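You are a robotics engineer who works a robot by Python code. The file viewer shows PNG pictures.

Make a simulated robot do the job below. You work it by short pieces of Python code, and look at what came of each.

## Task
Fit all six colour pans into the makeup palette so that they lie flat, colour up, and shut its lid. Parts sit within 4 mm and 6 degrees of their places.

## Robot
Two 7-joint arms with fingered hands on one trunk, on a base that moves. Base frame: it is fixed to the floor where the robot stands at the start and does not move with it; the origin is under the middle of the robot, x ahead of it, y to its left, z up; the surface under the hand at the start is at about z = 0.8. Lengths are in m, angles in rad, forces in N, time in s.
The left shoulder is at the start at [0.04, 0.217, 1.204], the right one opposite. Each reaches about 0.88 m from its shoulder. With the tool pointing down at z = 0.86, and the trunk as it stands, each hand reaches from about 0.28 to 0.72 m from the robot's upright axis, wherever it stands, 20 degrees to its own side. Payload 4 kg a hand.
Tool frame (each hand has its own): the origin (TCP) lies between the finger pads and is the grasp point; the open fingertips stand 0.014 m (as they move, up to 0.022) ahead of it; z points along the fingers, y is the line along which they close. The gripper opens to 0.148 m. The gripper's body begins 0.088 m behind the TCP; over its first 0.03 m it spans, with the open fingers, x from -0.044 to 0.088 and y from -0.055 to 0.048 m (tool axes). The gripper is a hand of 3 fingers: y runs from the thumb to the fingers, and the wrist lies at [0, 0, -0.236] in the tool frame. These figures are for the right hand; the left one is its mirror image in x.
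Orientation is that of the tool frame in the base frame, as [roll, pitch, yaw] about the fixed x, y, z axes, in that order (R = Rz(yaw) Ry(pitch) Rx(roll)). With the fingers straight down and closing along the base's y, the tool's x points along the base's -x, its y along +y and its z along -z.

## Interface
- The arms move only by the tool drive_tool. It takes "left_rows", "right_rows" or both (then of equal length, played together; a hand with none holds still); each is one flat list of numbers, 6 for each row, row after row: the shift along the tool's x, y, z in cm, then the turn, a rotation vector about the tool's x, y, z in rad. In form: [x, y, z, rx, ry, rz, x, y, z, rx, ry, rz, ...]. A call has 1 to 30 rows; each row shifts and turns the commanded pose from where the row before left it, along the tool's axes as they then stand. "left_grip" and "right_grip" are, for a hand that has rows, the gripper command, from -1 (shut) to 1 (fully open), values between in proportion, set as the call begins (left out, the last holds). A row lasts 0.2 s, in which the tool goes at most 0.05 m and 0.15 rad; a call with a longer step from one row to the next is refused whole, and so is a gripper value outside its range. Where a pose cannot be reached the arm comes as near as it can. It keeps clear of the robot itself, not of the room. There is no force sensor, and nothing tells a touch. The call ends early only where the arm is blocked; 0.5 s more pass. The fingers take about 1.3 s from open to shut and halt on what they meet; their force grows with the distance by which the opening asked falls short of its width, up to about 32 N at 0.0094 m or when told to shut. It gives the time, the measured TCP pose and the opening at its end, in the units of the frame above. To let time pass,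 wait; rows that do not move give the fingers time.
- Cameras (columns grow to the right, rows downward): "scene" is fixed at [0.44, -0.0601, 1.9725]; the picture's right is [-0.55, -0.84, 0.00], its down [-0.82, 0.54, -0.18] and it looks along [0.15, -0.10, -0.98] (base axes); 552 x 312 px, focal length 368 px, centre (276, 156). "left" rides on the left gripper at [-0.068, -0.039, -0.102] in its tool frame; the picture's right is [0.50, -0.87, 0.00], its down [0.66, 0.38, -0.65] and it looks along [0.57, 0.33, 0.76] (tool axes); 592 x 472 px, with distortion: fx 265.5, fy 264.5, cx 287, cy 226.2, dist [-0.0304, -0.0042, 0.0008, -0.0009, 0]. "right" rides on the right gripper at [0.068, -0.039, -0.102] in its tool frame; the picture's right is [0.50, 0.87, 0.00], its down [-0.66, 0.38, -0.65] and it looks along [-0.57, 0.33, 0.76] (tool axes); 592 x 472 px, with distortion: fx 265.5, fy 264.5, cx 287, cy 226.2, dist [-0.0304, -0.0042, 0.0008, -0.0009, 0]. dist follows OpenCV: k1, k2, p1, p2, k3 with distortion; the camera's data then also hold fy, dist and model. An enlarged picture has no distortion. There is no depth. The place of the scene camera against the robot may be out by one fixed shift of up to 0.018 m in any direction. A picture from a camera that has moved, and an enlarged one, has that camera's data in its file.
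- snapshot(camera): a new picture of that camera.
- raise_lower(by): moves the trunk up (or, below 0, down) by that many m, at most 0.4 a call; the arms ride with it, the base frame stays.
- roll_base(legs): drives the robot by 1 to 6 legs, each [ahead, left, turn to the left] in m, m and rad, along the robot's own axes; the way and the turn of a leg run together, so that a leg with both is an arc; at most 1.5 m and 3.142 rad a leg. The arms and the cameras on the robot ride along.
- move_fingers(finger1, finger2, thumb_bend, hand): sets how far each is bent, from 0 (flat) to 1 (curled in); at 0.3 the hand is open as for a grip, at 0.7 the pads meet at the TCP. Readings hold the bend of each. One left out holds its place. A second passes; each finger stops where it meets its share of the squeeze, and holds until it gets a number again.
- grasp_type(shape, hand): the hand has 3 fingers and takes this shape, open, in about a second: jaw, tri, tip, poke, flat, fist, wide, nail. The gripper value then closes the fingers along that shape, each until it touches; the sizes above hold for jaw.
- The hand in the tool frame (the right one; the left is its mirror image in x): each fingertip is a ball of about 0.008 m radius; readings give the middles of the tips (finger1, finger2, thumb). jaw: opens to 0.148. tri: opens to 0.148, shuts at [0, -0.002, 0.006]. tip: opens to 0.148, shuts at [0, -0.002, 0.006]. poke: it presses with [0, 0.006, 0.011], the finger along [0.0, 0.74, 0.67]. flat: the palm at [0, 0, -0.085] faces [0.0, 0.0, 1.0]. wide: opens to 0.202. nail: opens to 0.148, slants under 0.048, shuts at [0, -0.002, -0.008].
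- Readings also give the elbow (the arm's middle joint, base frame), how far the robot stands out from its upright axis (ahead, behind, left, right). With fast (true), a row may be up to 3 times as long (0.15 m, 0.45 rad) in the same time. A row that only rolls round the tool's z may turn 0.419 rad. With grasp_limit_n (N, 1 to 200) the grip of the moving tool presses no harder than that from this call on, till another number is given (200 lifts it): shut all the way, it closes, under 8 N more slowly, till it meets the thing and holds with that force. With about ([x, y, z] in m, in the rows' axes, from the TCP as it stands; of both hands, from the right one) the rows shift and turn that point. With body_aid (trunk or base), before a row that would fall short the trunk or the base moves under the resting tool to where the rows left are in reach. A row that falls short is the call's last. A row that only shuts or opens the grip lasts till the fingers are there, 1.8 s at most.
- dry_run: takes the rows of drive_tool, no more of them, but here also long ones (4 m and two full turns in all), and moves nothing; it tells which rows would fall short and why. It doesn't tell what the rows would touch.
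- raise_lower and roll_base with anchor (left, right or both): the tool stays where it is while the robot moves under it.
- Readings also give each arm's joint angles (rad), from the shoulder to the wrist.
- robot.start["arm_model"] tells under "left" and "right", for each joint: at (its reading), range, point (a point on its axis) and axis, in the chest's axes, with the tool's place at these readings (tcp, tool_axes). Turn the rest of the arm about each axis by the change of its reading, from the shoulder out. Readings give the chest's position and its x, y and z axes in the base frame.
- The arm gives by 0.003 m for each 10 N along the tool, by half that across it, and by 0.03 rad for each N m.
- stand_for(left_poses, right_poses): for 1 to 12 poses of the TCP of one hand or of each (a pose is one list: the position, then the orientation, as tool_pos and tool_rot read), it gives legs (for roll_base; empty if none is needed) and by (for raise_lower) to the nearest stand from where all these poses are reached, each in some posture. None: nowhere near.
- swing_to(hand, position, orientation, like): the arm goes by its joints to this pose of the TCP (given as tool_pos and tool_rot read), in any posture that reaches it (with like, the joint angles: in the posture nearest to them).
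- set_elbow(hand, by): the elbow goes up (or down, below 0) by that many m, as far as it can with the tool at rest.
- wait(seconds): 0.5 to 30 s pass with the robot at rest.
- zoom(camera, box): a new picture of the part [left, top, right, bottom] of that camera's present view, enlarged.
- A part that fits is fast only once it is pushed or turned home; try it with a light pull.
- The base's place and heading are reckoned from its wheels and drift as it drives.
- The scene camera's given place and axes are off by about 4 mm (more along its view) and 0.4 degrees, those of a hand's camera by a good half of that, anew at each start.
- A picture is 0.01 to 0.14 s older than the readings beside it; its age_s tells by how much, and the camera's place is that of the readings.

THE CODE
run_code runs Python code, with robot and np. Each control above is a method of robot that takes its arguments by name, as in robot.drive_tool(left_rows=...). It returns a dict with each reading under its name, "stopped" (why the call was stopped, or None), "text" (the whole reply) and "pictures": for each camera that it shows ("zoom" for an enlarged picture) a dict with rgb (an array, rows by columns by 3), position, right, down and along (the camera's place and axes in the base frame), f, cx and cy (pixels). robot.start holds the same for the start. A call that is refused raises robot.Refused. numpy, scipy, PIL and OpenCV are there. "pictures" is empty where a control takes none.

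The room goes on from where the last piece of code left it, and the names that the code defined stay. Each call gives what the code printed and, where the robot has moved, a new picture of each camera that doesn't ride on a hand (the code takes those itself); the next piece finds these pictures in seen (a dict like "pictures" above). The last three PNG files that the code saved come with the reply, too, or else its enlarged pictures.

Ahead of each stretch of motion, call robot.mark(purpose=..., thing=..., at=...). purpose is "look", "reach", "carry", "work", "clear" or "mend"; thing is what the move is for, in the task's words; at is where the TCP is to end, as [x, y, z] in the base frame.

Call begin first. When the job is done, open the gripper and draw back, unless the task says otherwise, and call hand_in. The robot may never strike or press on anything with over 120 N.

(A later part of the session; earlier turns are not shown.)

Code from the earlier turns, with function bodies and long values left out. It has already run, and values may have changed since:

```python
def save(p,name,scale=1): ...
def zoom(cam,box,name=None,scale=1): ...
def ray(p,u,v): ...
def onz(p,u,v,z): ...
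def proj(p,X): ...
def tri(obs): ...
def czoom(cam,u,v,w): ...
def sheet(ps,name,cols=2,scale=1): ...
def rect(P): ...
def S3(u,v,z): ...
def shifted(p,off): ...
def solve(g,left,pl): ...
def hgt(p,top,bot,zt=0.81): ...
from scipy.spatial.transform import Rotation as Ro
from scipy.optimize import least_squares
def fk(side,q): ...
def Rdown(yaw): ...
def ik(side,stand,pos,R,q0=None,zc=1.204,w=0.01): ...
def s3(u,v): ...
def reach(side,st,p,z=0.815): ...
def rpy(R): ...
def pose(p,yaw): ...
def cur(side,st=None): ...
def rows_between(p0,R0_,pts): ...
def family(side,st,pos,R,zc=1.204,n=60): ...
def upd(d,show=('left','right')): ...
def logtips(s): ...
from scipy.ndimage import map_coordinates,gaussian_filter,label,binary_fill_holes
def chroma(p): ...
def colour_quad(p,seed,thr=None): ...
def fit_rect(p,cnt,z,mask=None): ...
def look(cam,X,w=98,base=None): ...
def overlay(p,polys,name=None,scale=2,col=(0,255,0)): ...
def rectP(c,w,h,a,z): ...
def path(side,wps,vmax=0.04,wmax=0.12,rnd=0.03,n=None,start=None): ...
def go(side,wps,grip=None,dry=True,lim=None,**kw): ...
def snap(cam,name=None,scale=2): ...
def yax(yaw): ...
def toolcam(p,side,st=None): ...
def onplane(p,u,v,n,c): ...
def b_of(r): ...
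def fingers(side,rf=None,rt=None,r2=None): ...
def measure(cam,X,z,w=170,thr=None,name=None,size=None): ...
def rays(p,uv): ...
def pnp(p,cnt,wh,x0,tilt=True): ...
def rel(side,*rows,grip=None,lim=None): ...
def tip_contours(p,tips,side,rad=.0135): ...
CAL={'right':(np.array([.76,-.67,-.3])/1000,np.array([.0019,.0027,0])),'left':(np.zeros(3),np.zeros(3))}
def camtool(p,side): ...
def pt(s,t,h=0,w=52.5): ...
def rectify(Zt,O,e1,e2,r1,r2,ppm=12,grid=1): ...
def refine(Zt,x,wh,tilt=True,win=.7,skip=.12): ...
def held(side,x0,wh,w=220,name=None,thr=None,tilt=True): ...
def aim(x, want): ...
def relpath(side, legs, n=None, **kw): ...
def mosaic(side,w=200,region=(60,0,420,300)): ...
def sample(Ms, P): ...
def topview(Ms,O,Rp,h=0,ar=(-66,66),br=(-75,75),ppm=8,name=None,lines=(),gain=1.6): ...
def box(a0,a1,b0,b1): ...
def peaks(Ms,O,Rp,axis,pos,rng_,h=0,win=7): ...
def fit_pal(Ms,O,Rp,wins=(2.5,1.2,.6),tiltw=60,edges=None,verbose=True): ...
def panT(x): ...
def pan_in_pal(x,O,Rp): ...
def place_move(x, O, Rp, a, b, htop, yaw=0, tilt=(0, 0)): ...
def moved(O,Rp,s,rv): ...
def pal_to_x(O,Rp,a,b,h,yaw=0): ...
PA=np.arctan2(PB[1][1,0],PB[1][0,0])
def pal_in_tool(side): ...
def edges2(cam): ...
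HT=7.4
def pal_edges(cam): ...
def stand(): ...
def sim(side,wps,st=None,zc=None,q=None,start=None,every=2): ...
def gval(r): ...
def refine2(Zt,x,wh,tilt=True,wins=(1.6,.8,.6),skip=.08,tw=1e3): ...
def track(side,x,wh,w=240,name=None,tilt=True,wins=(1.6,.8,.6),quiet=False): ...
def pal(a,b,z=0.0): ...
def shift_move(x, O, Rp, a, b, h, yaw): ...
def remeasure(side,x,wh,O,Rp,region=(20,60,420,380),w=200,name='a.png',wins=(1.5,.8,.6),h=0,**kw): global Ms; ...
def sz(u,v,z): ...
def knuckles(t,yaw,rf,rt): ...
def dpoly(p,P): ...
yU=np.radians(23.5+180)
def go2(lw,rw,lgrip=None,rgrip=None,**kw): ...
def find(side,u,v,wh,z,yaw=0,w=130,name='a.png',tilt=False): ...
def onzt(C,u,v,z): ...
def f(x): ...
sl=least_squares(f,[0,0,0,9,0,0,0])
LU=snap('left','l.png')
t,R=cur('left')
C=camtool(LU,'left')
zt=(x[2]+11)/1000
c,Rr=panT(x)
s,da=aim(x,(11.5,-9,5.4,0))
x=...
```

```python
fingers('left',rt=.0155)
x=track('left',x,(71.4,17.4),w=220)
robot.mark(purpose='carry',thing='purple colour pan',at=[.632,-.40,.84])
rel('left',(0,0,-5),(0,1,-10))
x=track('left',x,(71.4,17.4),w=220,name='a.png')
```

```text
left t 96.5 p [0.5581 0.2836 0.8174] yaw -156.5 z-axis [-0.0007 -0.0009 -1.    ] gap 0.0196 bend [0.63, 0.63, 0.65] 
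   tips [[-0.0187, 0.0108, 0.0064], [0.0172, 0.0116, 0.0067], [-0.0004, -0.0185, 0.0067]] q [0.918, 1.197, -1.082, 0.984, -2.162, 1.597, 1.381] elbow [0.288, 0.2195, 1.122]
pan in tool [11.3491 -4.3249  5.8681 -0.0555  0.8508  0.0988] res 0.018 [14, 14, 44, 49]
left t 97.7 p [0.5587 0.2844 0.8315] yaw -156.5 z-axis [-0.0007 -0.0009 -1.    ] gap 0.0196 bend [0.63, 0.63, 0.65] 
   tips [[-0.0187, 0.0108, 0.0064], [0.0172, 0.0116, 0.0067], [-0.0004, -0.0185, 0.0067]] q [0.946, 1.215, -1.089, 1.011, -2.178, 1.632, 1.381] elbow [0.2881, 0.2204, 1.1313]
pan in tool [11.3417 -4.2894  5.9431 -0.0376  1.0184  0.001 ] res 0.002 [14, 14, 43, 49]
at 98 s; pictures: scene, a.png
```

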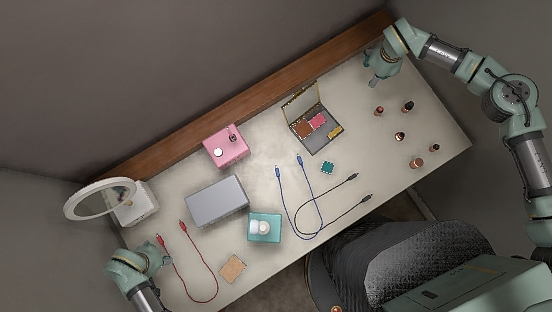

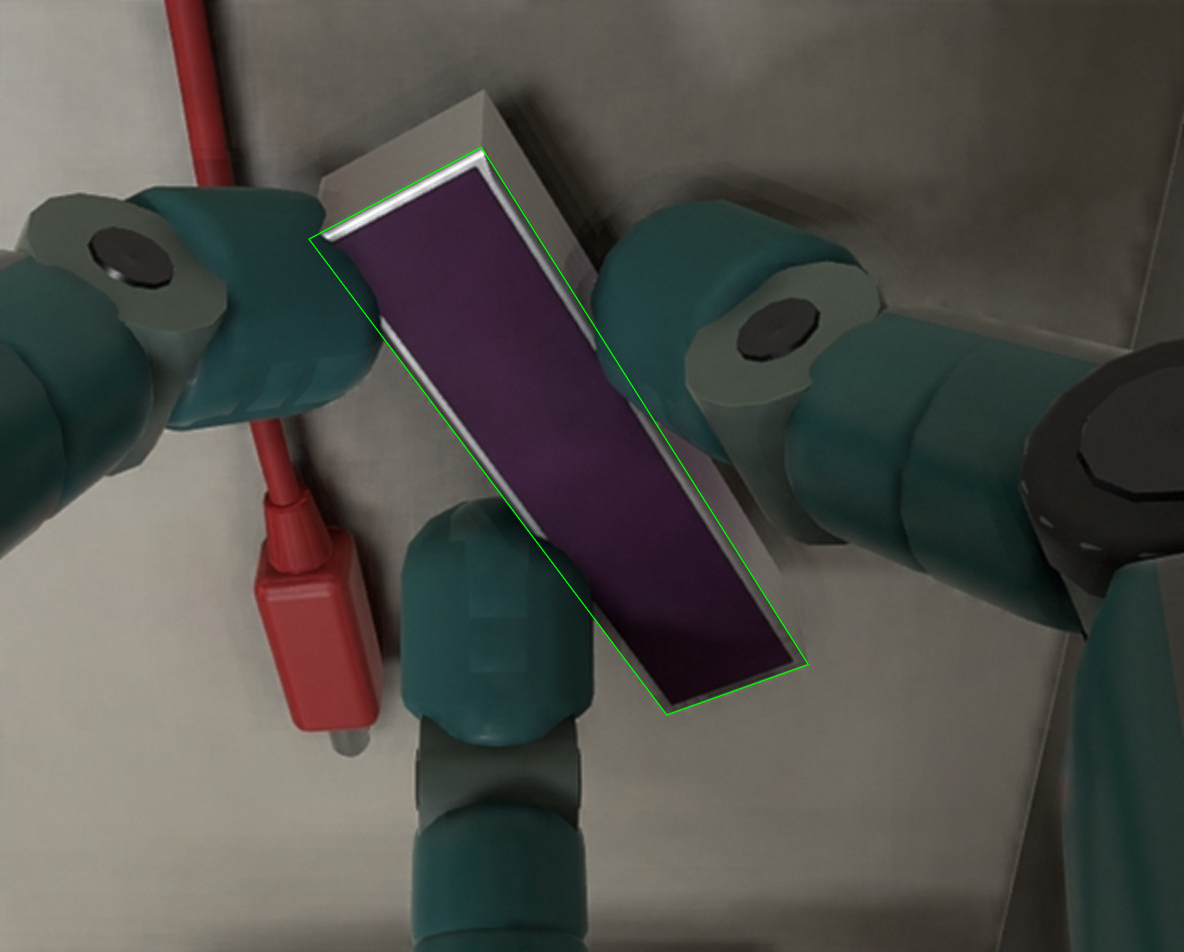

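```python
upd(robot.set_elbow(hand='left',by=0.06),('left',))
p,R=cur('left');RU=Rdown(np.pi+PA)
tg=pal(-.0117,-.0582,.842);print(tg)
lw=[([.575,.25,.90],Rdown(yU)),([.615,.12,.945],Rdown(yU-.08)),([.62,-.10,.945],Rdown(np.pi+.2)),([.615,-.32,.89],RU),([*tg[:2],.865],RU),(tg,RU)]
sim('left',lw,every=2);
```

```text
left t 99.7 p [0.5582 0.2843 0.8313] yaw -156.5 z-axis [-0.0007 -0.0009 -1.    ] gap 0.0196 bend [0.63, 0.63, 0.65] 
   tips [[-0.0187, 0.0108, 0.0064], [0.0172, 0.0116, 0.0067], [-0.0004, -0.0185, 0.0067]] q [1.536, 1.215, -2.082, 1.016, -1.637, 1.302, 1.482] elbow [0.3065, 0.218, 1.1873]
[ 0.6299 -0.4071  0.842 ]
[0.562 0.276 0.848] elbow [0.311 0.217 1.192] [ 1.58  1.21 -2.09  1.03 -1.67  1.35  1.48] 0.0
[0.58  0.232 0.906] elbow [0.312 0.216 1.219] [ 1.76  1.21 -2.11  1.18 -1.8   1.5   1.58] 0.0
[0.602 0.161 0.931] elbow [0.334 0.201 1.234] [ 1.82  1.13 -2.1   1.31 -1.84  1.55  1.72] 0.0
[0.616 0.087 0.945] elbow [0.36  0.179 1.245] [ 1.83  1.04 -2.08  1.41 -1.86  1.57  1.87] 0.0
[0.618 0.009 0.945] elbow [0.387 0.151 1.249] [ 1.81  0.93 -2.04  1.52 -1.87  1.56  2.04] 0.0
[ 0.619 -0.069  0.945] elbow [0.418 0.111 1.251] [ 1.78  0.8  -2.    1.56 -1.87  1.55  2.18] 0.0
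[ 0.619 -0.146  0.933] elbow [0.447 0.061 1.244] [ 1.73  0.64 -1.96  1.55 -1.88  1.53  2.3 ] 0.0
[ 0.617 -0.222  0.914] elbow [0.47  0.002 1.229] [ 1.67  0.47 -1.93  1.48 -1.88  1.51  2.39] 0.0
[ 0.616 -0.298  0.895] elbow [ 0.482 -0.066  1.212] [ 1.61  0.28 -1.91  1.34 -1.88  1.5   2.42] 0.0
[ 0.624 -0.373  0.875] elbow [ 0.479 -0.147  1.188] [ 1.55  0.06 -1.9   1.06 -1.86  1.51  2.36] 0.0
[ 0.63  -0.407  0.842] elbow [ 0.466 -0.196  1.158] [ 1.46 -0.08 -1.91  0.82 -1.85  1.5   2.27] 0.0
at 100 s; pictures: scene
```

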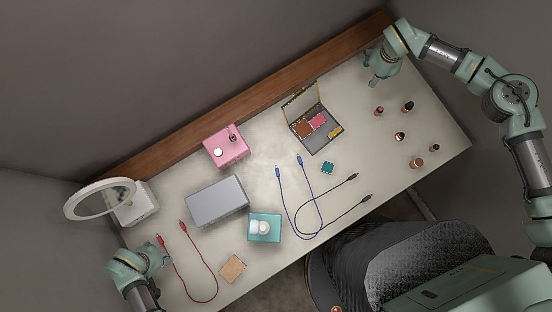

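```python
go('left',lw,vmax=.038,rnd=.04)
O,Rp=pal_in_tool('left')
x=track('left',x,(71.4,17.4),w=220)
snap('left','l.png')
Ms=mosaic('left',region=(150,40,550,360))
topview(Ms,O,Rp,name='a.png',lines=box(-54.8,54.8,-63.8,63.8)+box(36.8,54.8,-63.8,8.2));
```

```text
left t 104.7 p [ 0.6351 -0.4123  0.8416] yaw -173.3 z-axis [ 0.0007  0.0027 -1.    ] gap 0.0194 bend [0.63, 0.63, 0.65] 
   tips [[-0.0187, 0.0108, 0.0064], [0.0172, 0.0116, 0.0067], [-0.0004, -0.0185, 0.0067]] q [1.482, -0.103, -1.939, 0.784, -1.813, 1.489, 2.26] elbow [0.4599, -0.2023, 1.1627]
pan in tool [11.5777 -4.2093  5.8549  0.0526  0.9466 -0.2484] res 0.003 [14, 14, 43, 50]
at 105 s; pictures: scene, l.png, a.png
```

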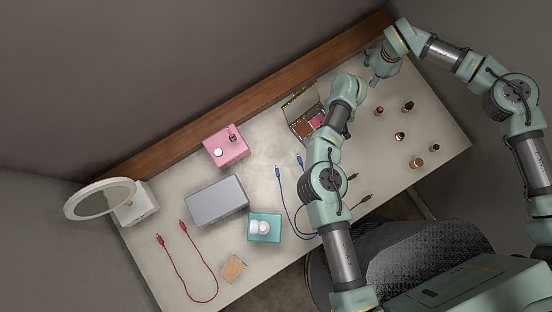

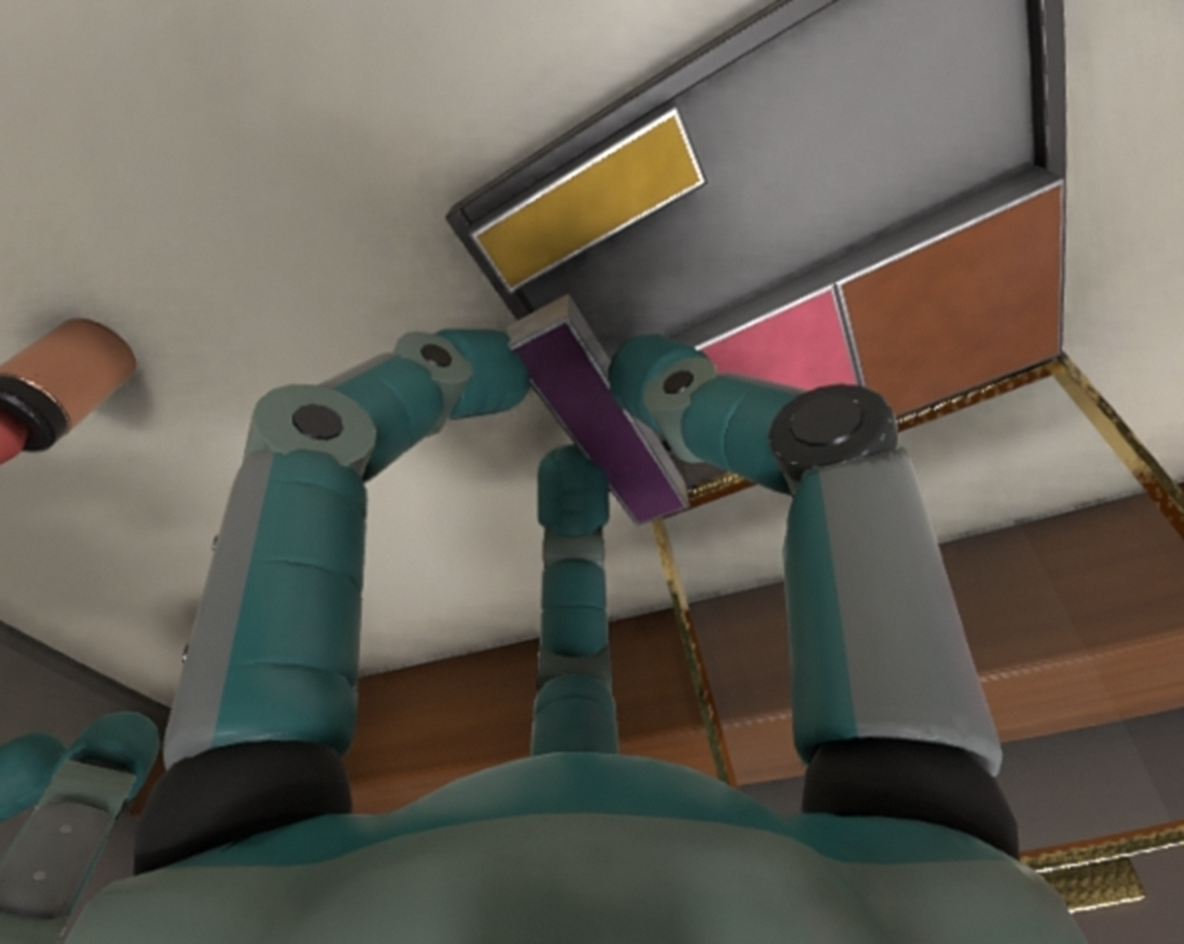

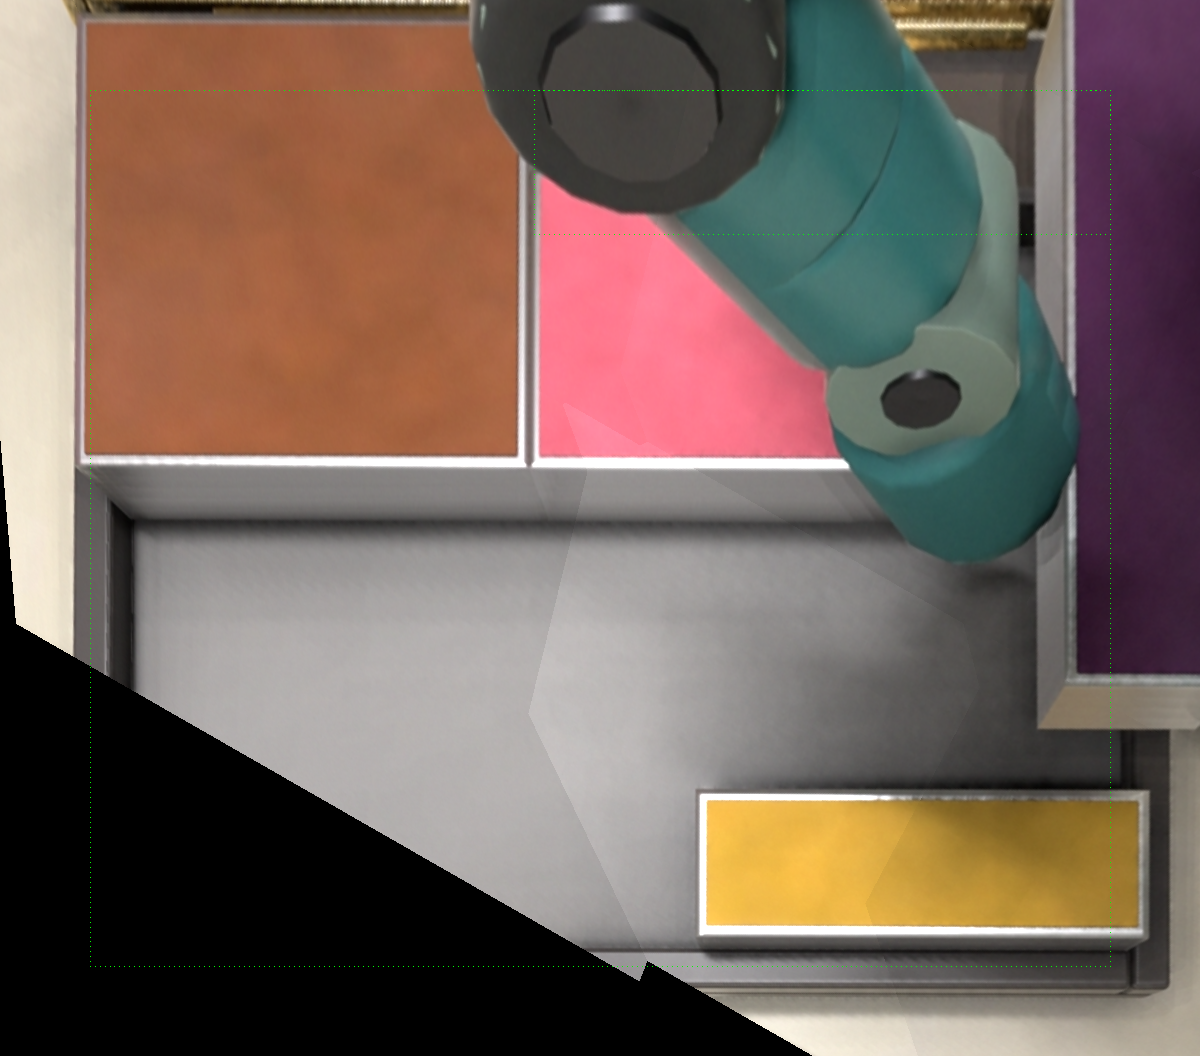

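```python
O=O+Rp@[2,-2.6,0]
O,Rp=fit_pal(Ms,O,Rp,wins=(1.5,.8,.6));print('U',pan_in_pal(x,O,Rp))
xg=track('left',pal_to_x(O,Rp,-45.87,-36.5,HT,90),(53.4,17.4),w=170);print('G',pan_in_pal(xg,O,Rp))
xb=track('left',pal_to_x(O,Rp,27.5,36.5,HT,0),(53.4,53.4),w=170);print('B',pan_in_pal(xb,O,Rp))
topview(Ms,O,Rp,h=HT,name='a.png',lines=box(-54.5,54.5,-63.4,63.4)+box(36.6,54.5,-63.4,8.2));
```

```text
palette O [  9.4429 -60.8455  32.7949] edges [(68.1, 12, 0.05), (-68.05, 15, 0.0), (-62.95, 4, -0.18), (63.05, 8, -0.09), (36.18, 1, -0.33), (-55.2, 29, 0.0)] up [ 0.0012 -0.001  -1.    ]
U (array([  2.449 , -56.6492,  26.8859]), np.float64(-179.7040465412362), array([ 0.1835, -1.0028]))
pan in tool [-36.6224 -24.7459  25.6368  90.6365  -0.8241  -0.0498] res 0.018 [14, 14, 42, 42]
G (array([-45.8517, -36.3887,   7.0648]), np.float64(89.71506178145601), array([-0.0259,  0.7667]))
pan in tool [  37.0459  -97.4378   25.7871 -179.6313    0.0726   -0.3237] res 0.001 [42, 38, 42, 31]
B (array([27.3693, 36.7538,  7.0786]), np.float64(-0.017560810518366065), array([ 0.2535, -0.1283]))
at 105 s; pictures: a.png
```

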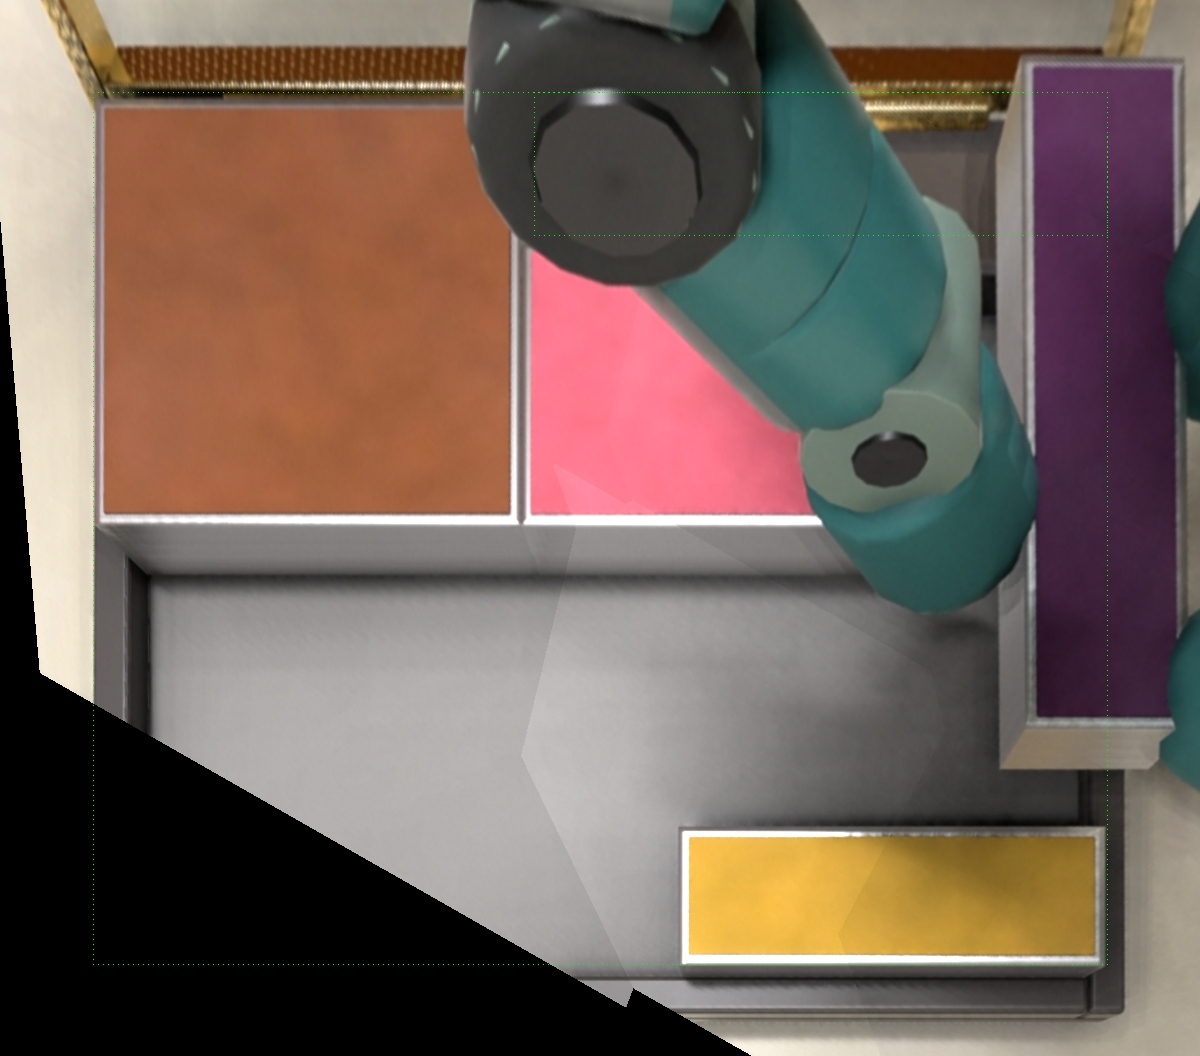

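```python
s,rv=place_move(x,O,Rp,-.35,-53.4,19.5,180,(-3,0));print(s,rv)
robot.mark(purpose='carry',thing='purple colour pan',at=[.633,-.409,.824])
relpath('left',[(s,rv)],vmax=.004,wmax=.03)
O,Rp=moved(O,Rp,s,rv)
RL=(150,20,550,340)
def refs(side,O,Rp,which,w=170):
    for n,(a,b,yaw,wh) in which.items():
        xr=track(side,pal_to_x(O,Rp,a,b,HT-.2,yaw),wh,w=w,quiet=True);print(n,pan_in_pal(xr,O,Rp))
REF=dict(G=(-45.87,-36.45,90,(53.4,17.4)))
x,O,Rp=remeasure('left',x,(71.4,17.4),O,Rp,region=RL,w=220,h=HT);refs('left',O,Rp,REF)
```

```text
[-2.8252 -3.7351  7.1413] [-4.0047  0.1644  0.2876]
left t 106.6 p [ 0.6315 -0.4058  0.8343] yaw -173.4 z-axis [ 0.0127 -0.0665 -0.9977] gap 0.0194 bend [0.63, 0.63, 0.65] 
   tips [[-0.0187, 0.0108, 0.0064], [0.0172, 0.0116, 0.0067], [-0.0004, -0.0185, 0.0067]] q [1.473, -0.01, -1.904, 0.932, -1.829, 1.395, 2.354] elbow [0.4694, -0.1675, 1.1585]
pan in tool [11.6248 -4.1925  5.9697  0.0239  0.9135 -0.1746] res 0.003 [14, 14, 42, 49]
palette O [ 11.8524 -59.3317  22.8273] edges [(-68.05, 2, 0.0), (63.05, 12, -0.0), (-55.2, 3, -0.04)] up [ 0.0042  0.0688 -0.9976]
pan in palette (array([  0.0811, -53.8488,  20.6123]), np.float64(-179.61822224259998), array([-0.0905,  3.0318]))
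G (array([-45.7667, -40.2297,   8.8378]), np.float64(90.5351480939917), array([-32.9439,   1.2936]))
at 107 s; pictures: scene, a.png
```

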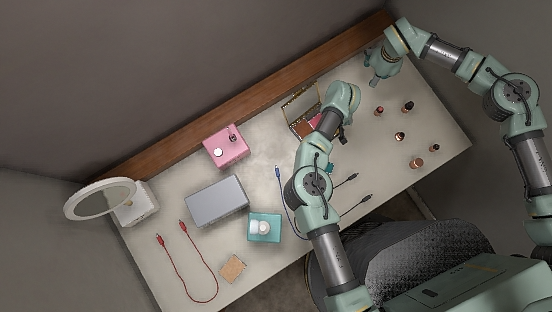

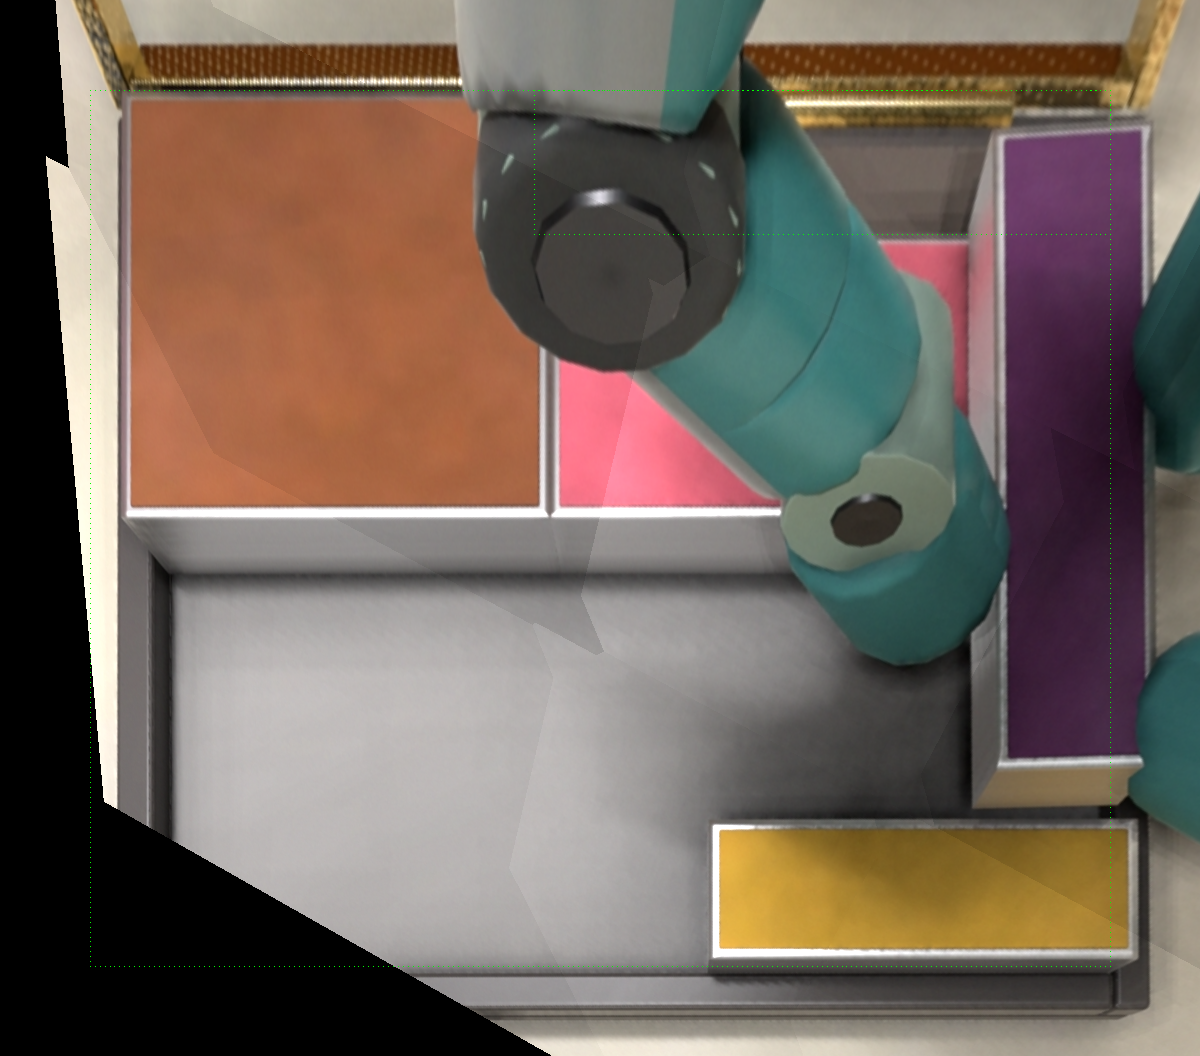

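```python
O=O+Rp@[.3,-3.6,0]
O,Rp=fit_pal(Ms,O,Rp,wins=(1.2,.8,.6));print('U',pan_in_pal(x,O,Rp))
REF=dict(G=(-45.87,-36.45,90,(53.4,17.4)),B=(27.4,36.7,0,(53.4,53.4)))
refs('left',O,Rp,REF)
topview(Ms,O,Rp,h=HT,name='a.png',lines=box(-54.5,54.5,-63.4,63.4)+box(36.6,54.5,-63.4,8.2));
```

```text
palette O [ 12.4354 -55.5814  22.5495] edges [(68.1, 43, 0.02), (-68.05, 12, 0.0), (-62.95, 1, -0.23), (63.05, 15, -0.06), (-55.2, 44, -0.0)] up [ 0.0072  0.069  -0.9976]
U (array([ -0.658 , -50.1281,  20.0776]), np.float64(-179.70879940137687), array([-0.2561,  3.0376]))
G (array([-45.9675, -36.4491,   7.4841]), np.float64(89.9968285214727), array([-0.1717, -0.3242]))
B (array([27.288 , 36.734 ,  7.1996]), np.float64(4.797469313689808e-05), array([ 0.1174, -0.0287]))
at 107 s; pictures: a.png
```

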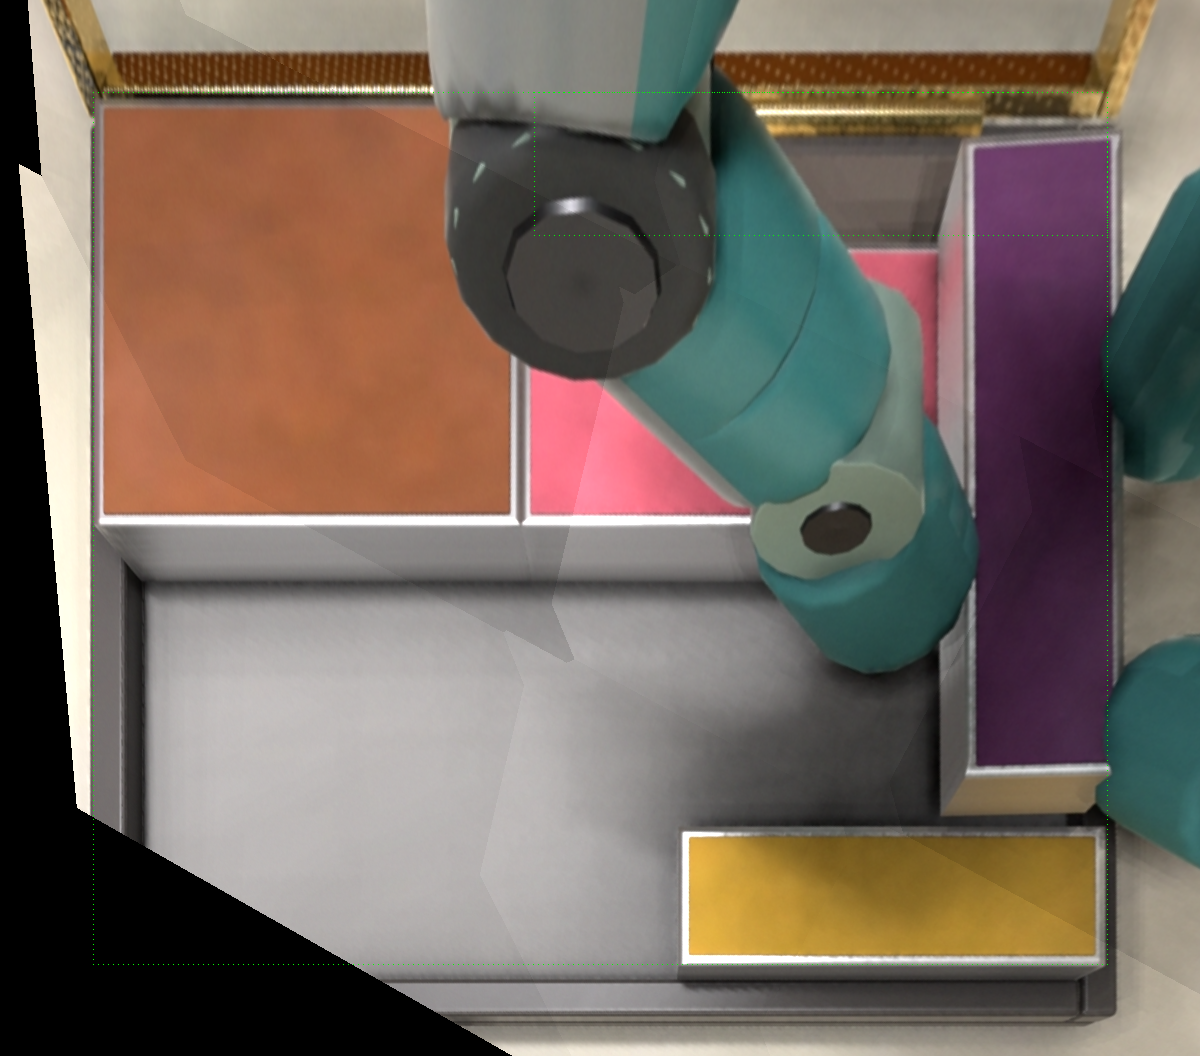

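```python
def refit(side,O,Rp,region,search=4):
    # coarse search on the gold pan's colour, then the line fit
    global Ms
    Ms=mosaic(side,region=region)
    A_,B_=np.meshgrid(np.arange(-62,-30,.25),np.arange(-72,0,.25),indexing='ij')
    c,ok=sample(Ms,O+np.c_[A_.ravel(),B_.ravel(),np.full(A_.size,HT)]@Rp.T);c=c+2
    m=((c[:,0]+c[:,1]-2*c[:,2])/c.sum(1)>.3)&(c[:,1]/c[:,0]>.68)&(c[:,1]/c[:,0]<.95)&ok
    m=m.reshape(A_.shape);lab,n=label(m);m=lab==np.argmax(np.bincount(lab.ravel())[1:])+1
    a0,a1=np.percentile(A_[m],[.5,99.5]);b0,b1=np.percentile(B_[m],[.5,99.5])
    if abs(a1-a0-15)<1.6 and abs(b1-b0-51)<2.5:
        O=O+Rp@[(a0+a1)/2+45.9,(b0+b1)/2+36.45,0]
    else: print('gold not whole',a0,a1,b0,b1)
    return fit_pal(Ms,O,Rp,wins=(1.2,.8,.6))
s,rv=shift_move(x,O,Rp,-.35,-53.45,19.6,180);print(s,rv)
relpath('left',[(s,rv)],n=3)
O,Rp=moved(O,Rp,s,rv)
x=track('left',x,(71.4,17.4),w=220);O,Rp=refit('left',O,Rp,RL);print('U',pan_in_pal(x,O,Rp))
topview(Ms,O,Rp,h=HT,name='a.png',lines=box(-54.5,54.5,-63.4,63.4)+box(36.6,54.5,-63.4,8.2));
```

```text
[0.2658 3.2235 0.7035] [-0.0021 -0.0201  0.2905]
left t 107.5 p [ 0.6305 -0.408   0.8353] yaw -173.8 z-axis [ 0.011  -0.0637 -0.9979] gap 0.0194 bend [0.63, 0.63, 0.65] 
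   tips [[-0.0187, 0.0108, 0.0064], [0.0172, 0.0116, 0.0067], [-0.0004, -0.0185, 0.0067]] q [1.47, -0.023, -1.904, 0.911, -1.826, 1.398, 2.335] elbow [0.4675, -0.1739, 1.1586]
pan in tool [11.6307 -4.1886  5.9986  0.0147  0.9162 -0.161 ] res 0.004 [14, 14, 41, 50]
palette O [ 11.7387 -58.1752  21.7308] edges [(68.1, 3, 0.08), (-68.05, 12, -0.01), (-62.95, 1, -0.14), (63.05, 14, -0.01), (36.18, 1, -0.05), (-55.2, 42, 0.0)] up [ 0.0077  0.0699 -0.9975]
U (array([ -0.3627, -52.7533,  19.4685]), np.float64(179.8448488053307), array([-0.273 ,  3.0938]))
at 107 s; pictures: scene, a.png
```

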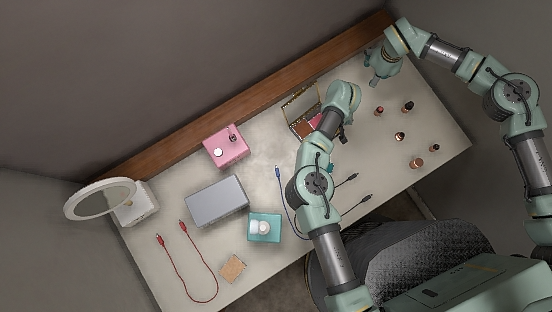

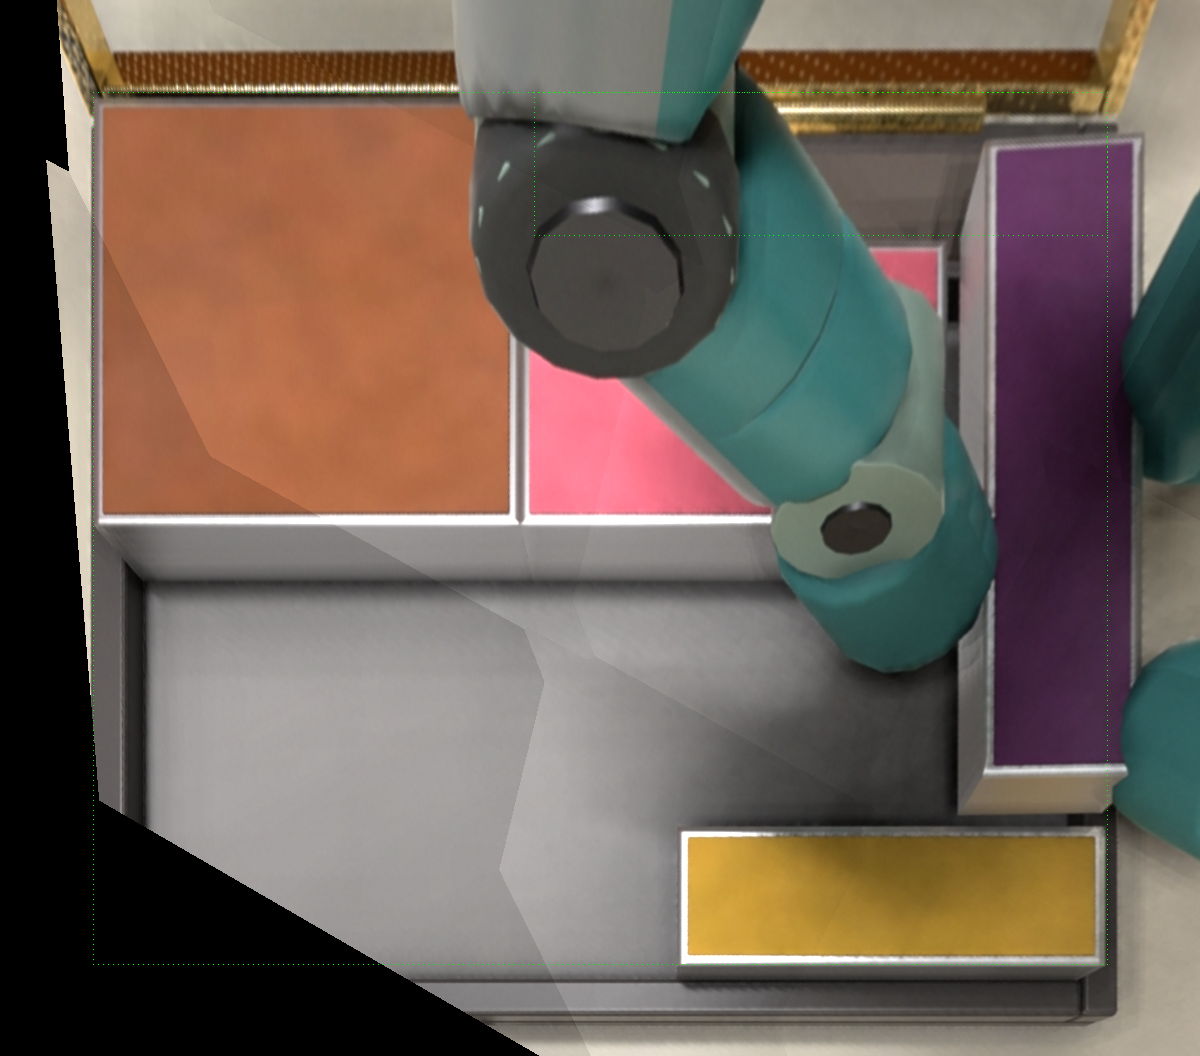

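```python
s,rv=shift_move(x,O,Rp,-.35,-53.2,9.9,180);print(s,rv)
relpath('left',[(s,rv*0)],n=5)
O,Rp=moved(O,Rp,s,rv*0)
x=track('left',x,(71.4,17.4),w=220);O,Rp=refit('left',O,Rp,RL);print('U',pan_in_pal(x,O,Rp))
topview(Ms,O,Rp,h=HT,name='a.png',lines=box(-54.5,54.5,-63.4,63.4)+box(36.6,54.5,-63.4,8.2));
```

```text
[-0.0497 -0.1922  9.5785] [ 0.0012  0.0109 -0.1548]
left t 109.1 p [ 0.6314 -0.4091  0.8252] yaw -173.8 z-axis [ 0.011  -0.0637 -0.9979] gap 0.0197 bend [0.63, 0.63, 0.64] 
   tips [[-0.0187, 0.0108, 0.0064], [0.0172, 0.0116, 0.0067], [0.0004, -0.0188, 0.006]] q [1.45, -0.033, -1.906, 0.883, -1.826, 1.388, 2.325] elbow [0.4674, -0.1781, 1.1497]
pan in tool [11.738  -4.7657  5.5074  0.6843  0.5809  0.1244] res 0.002 [14, 14, 46, 55]
palette O [ 11.5863 -60.4683   8.1699] edges [(-68.05, 28, -0.0)] up [ 0.0077  0.0699 -0.9975]
U (array([ -0.0284, -55.3802,   6.5522]), np.float64(179.15519991026915), array([-0.5562,  3.4283]))
at 109 s; pictures: scene, a.png
```

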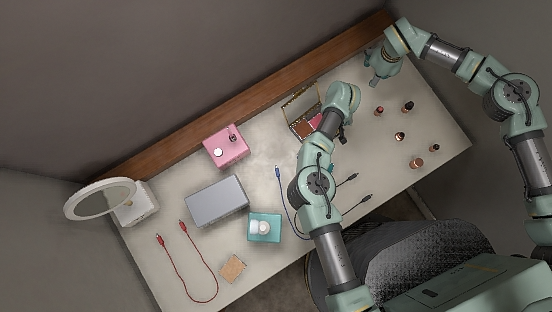

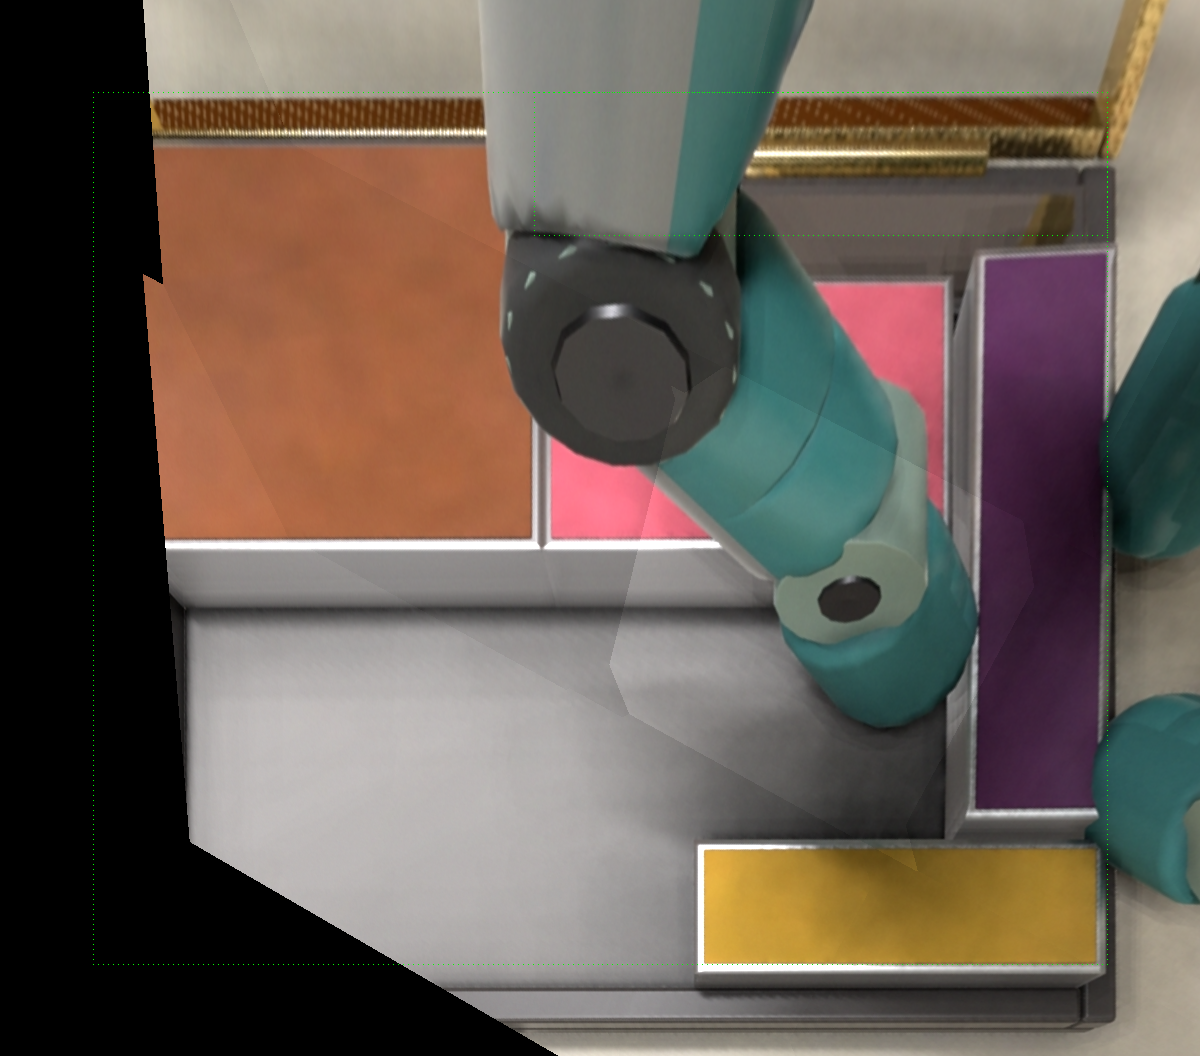

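```python
PLACED=dict(G=[-45.9,-36.45,17.4,53.4],B=[27.35,36.7,53.4,53.4],K=[18.7,-16.85,35.4,53.4])
HT=7.3
def colour_pts(Ms,O,Rp,pan,win):
    a,b,da,db=pan[:4];wh=np.array([da,db])-2.4;c=np.array([a,b,HT]);out=[]
    ch=lambda v:(v+2)/(v+2).sum(-1,keepdims=True)
    G_=np.array([c+[s*wh[0],t*wh[1],0] for s in np.linspace(-.4,.4,9) for t in np.linspace(-.4,.4,9)])
    pr,ok=sample(Ms,O+G_@Rp.T)
    cc=ch(pr[ok]);gy=np.array([.34,.335,.325])
    if len(pan)<5: cc=cc[cc[:,0]>.36]
    if len(cc)<8: return out
    dv=np.median(cc,0)-gy
    ds=np.arange(-win-.4,win+.7,.02)
    for ax in (0,1):
        for sg in (1,-1):
            ss=np.linspace(-.42,.42,max(8,int(wh[1-ax]/2.5)))*wh[1-ax]
            P=np.zeros((len(ss),len(ds),3))+c;P[...,ax]+=sg*(wh[ax]/2+ds);P[...,1-ax]+=ss[:,None]
            pr,ok=sample(Ms,O+P.reshape(-1,3)@Rp.T);pr=gaussian_filter(pr.reshape(*P.shape),(0,3,0));ok=ok.reshape(P.shape[:2])
            for i in range(len(ss)):
                if not ok[i].all(): continue
                q=ch(pr[i])-gy;s_=q@dv/(dv@dv)
                if s_[:10].min()<.62: continue
                k=np.argmax(s_<.55)
                if k<12 or k>len(ds)-30 or np.linalg.norm(q[k+22]-max(s_[k+22],0)*dv)>.045: continue
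                gr=np.linalg.norm(np.gradient(pr[i],axis=0),axis=1);j=k-12+gr[k-12:k+17].argmax()
                if k-12<j<k+16: out.append((ax,sg,c[ax]+sg*wh[ax]/2,O+Rp@P[i,j]))
    return out
def fit_by_pans(Ms,O,Rp,names=None,wins=(3,1.2,.7),tiltw=40):
    cam=Ms[0]['position']*1000;R00=Rp.copy()
    for win in wins:
        obs=[(n,)+o for n in (names or PLACED) for o in colour_pts(Ms,O,Rp,PLACED[n],win)]
        axs=np.array([o[1] for o in obs]);pos=np.array([o[3] for o in obs]);Dv=np.array([o[4]-cam for o in obs])
        def f(x,full=False):
            R=Rp@Ro.from_rotvec(x[3:]).as_matrix();o=R.T@(cam-O-Rp@x[:3]);d=Dv@R
            P=o+d*((HT-o[2])/d[:,2])[:,None];r_=P[np.arange(len(P)),axs]-pos
            return r_ if full else np.r_[r_,tiltw*(R00.T@R[:,2])[:2],.05*x[:3]]
        s=least_squares(f,np.zeros(6),loss='cauchy',f_scale=.15 if win<1 else .5);r_=f(s.x,True)
        O=O+Rp@s.x[:3];Rp=Rp@Ro.from_rotvec(s.x[3:]).as_matrix()
    keys=[(o[0],'ab'[o[1]]+'+-'[o[2]<0]) for o in obs]
    print('O',O,'up',Rp[:,2],{k[0]+k[1]:(keys.count(k),round(float(np.median([r for r,kk in zip(r_,keys) if kk==k])),2)) for k in dict.fromkeys(keys)})
    return O,Rp
O=O+Rp@[-.5,-2,-3.5]
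O,Rp=fit_by_pans(Ms,O,Rp);print('U',pan_in_pal(x,O,Rp))
topview(Ms,O,Rp,h=HT,name='a.png',lines=box(-54.5,54.5,-63.4,63.4)+box(36.6,54.5,-63.4,8.2));
```

```text
O [ 11.4488 -58.8895  12.1793] up [ 0.0077  0.0699 -0.9975] {'Ga+': (20, 0.02), 'Ga-': (20, -0.01), 'Gb+': (8, -0.01), 'Gb-': (8, -0.04), 'Ba+': (4, 0.14), 'Ba-': (20, 0.01), 'Bb-': (6, -0.07), 'Ka-': (5, -0.43), 'Kb+': (5, 0.09), 'Kb-': (12, 0.01)}
U (array([ -0.0307, -53.5257,  10.44  ]), np.float64(179.03258810592303), array([-0.5469,  3.427 ]))
at 109 s; pictures: a.png
```

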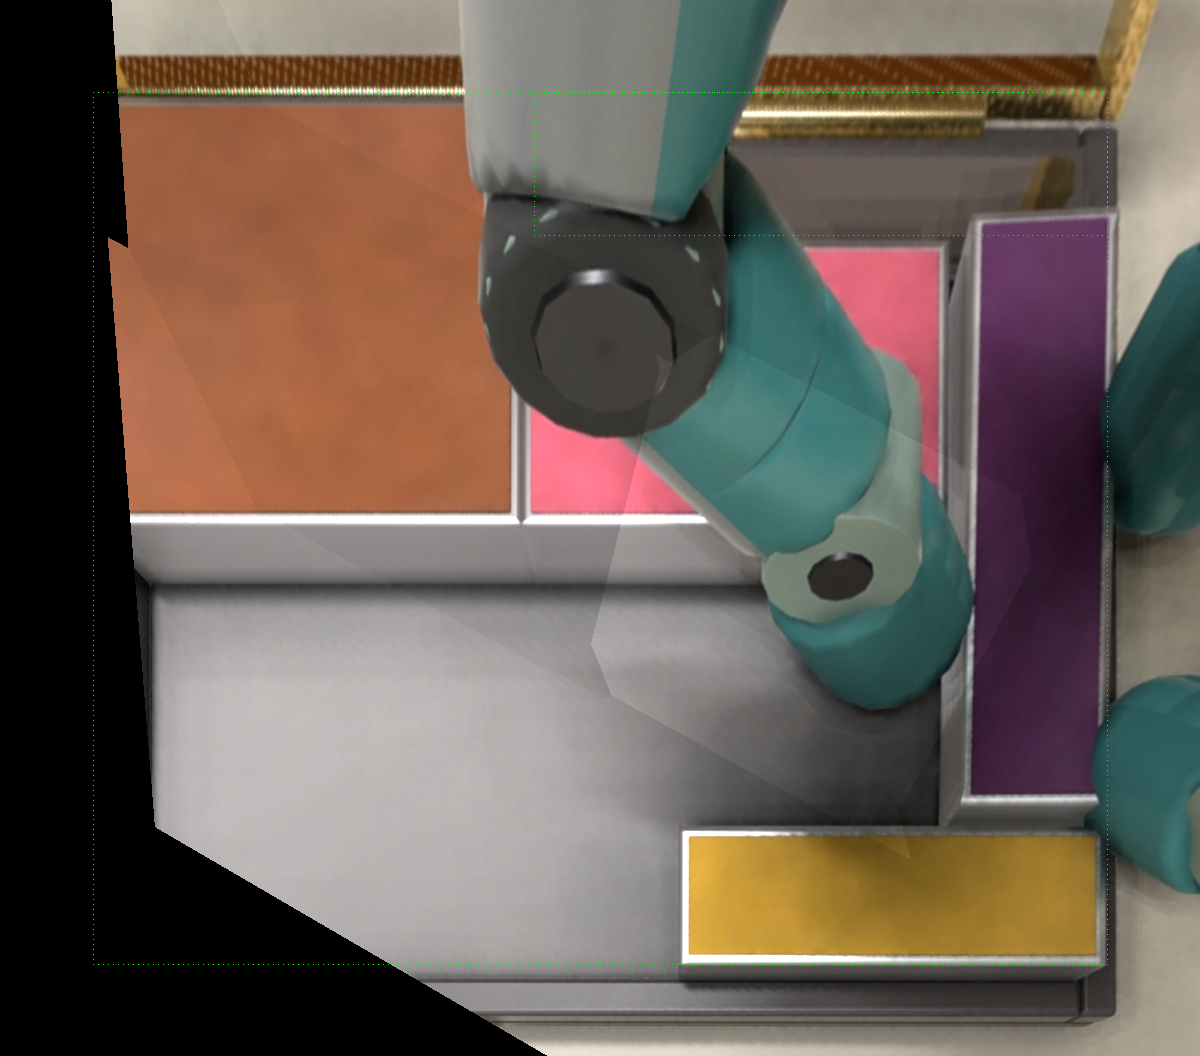

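```python
robot.mark(purpose='clear',thing='purple colour pan',at=[.631,-.409,.825])
fingers('left',rf=.0245,rt=.024)
Ms=mosaic('left',region=RL);O,Rp=fit_by_pans(Ms,O,Rp,wins=(2,1,.7))
xu=track('left',pal_to_x(O,Rp,0,-53,HT,179.5),(71.4,17.4),w=220,wins=(2.2,1,.6));print('U',pan_in_pal(xu,O,Rp))
topview(Ms,O,Rp,h=HT,name='a.png',lines=box(-54.5,54.5,-63.4,63.4)+box(36.6,54.5,-63.4,8.2));
```

```text
left t 110.0 p [ 0.6314 -0.4088  0.8249] yaw -173.8 z-axis [ 0.011  -0.0637 -0.9979] gap 0.0278 bend [0.61, 0.62, 0.61] 
   tips [[-0.0206, 0.0124, 0.0064], [0.0203, 0.0116, 0.006], [-0.0012, -0.0245, 0.0069]] q [1.45, -0.033, -1.906, 0.885, -1.827, 1.388, 2.327] elbow [0.4674, -0.1781, 1.1497]
O [ 11.3959 -58.6433  11.8598] up [ 0.0087  0.0703 -0.9975] {'Ga+': (20, 0.03), 'Ga-': (20, -0.02), 'Gb+': (8, -0.0), 'Gb-': (7, -0.04), 'Ba+': (5, 0.06), 'Ba-': (20, -0.01), 'Bb-': (4, -0.05), 'Ka+': (2, 0.0), 'Ka-': (6, -0.37), 'Kb+': (4, 0.08), 'Kb-': (13, 0.01)}
pan in tool [11.2797 -5.8451  8.347   0.1369  4.0139 -0.4738] res 0.002 [14, 14, 57, 57]
U (array([ -0.3942, -52.4192,   7.2163]), np.float64(179.59488276875797), array([-0.0286,  0.0193]))
at 110 s; pictures: scene, a.png
```

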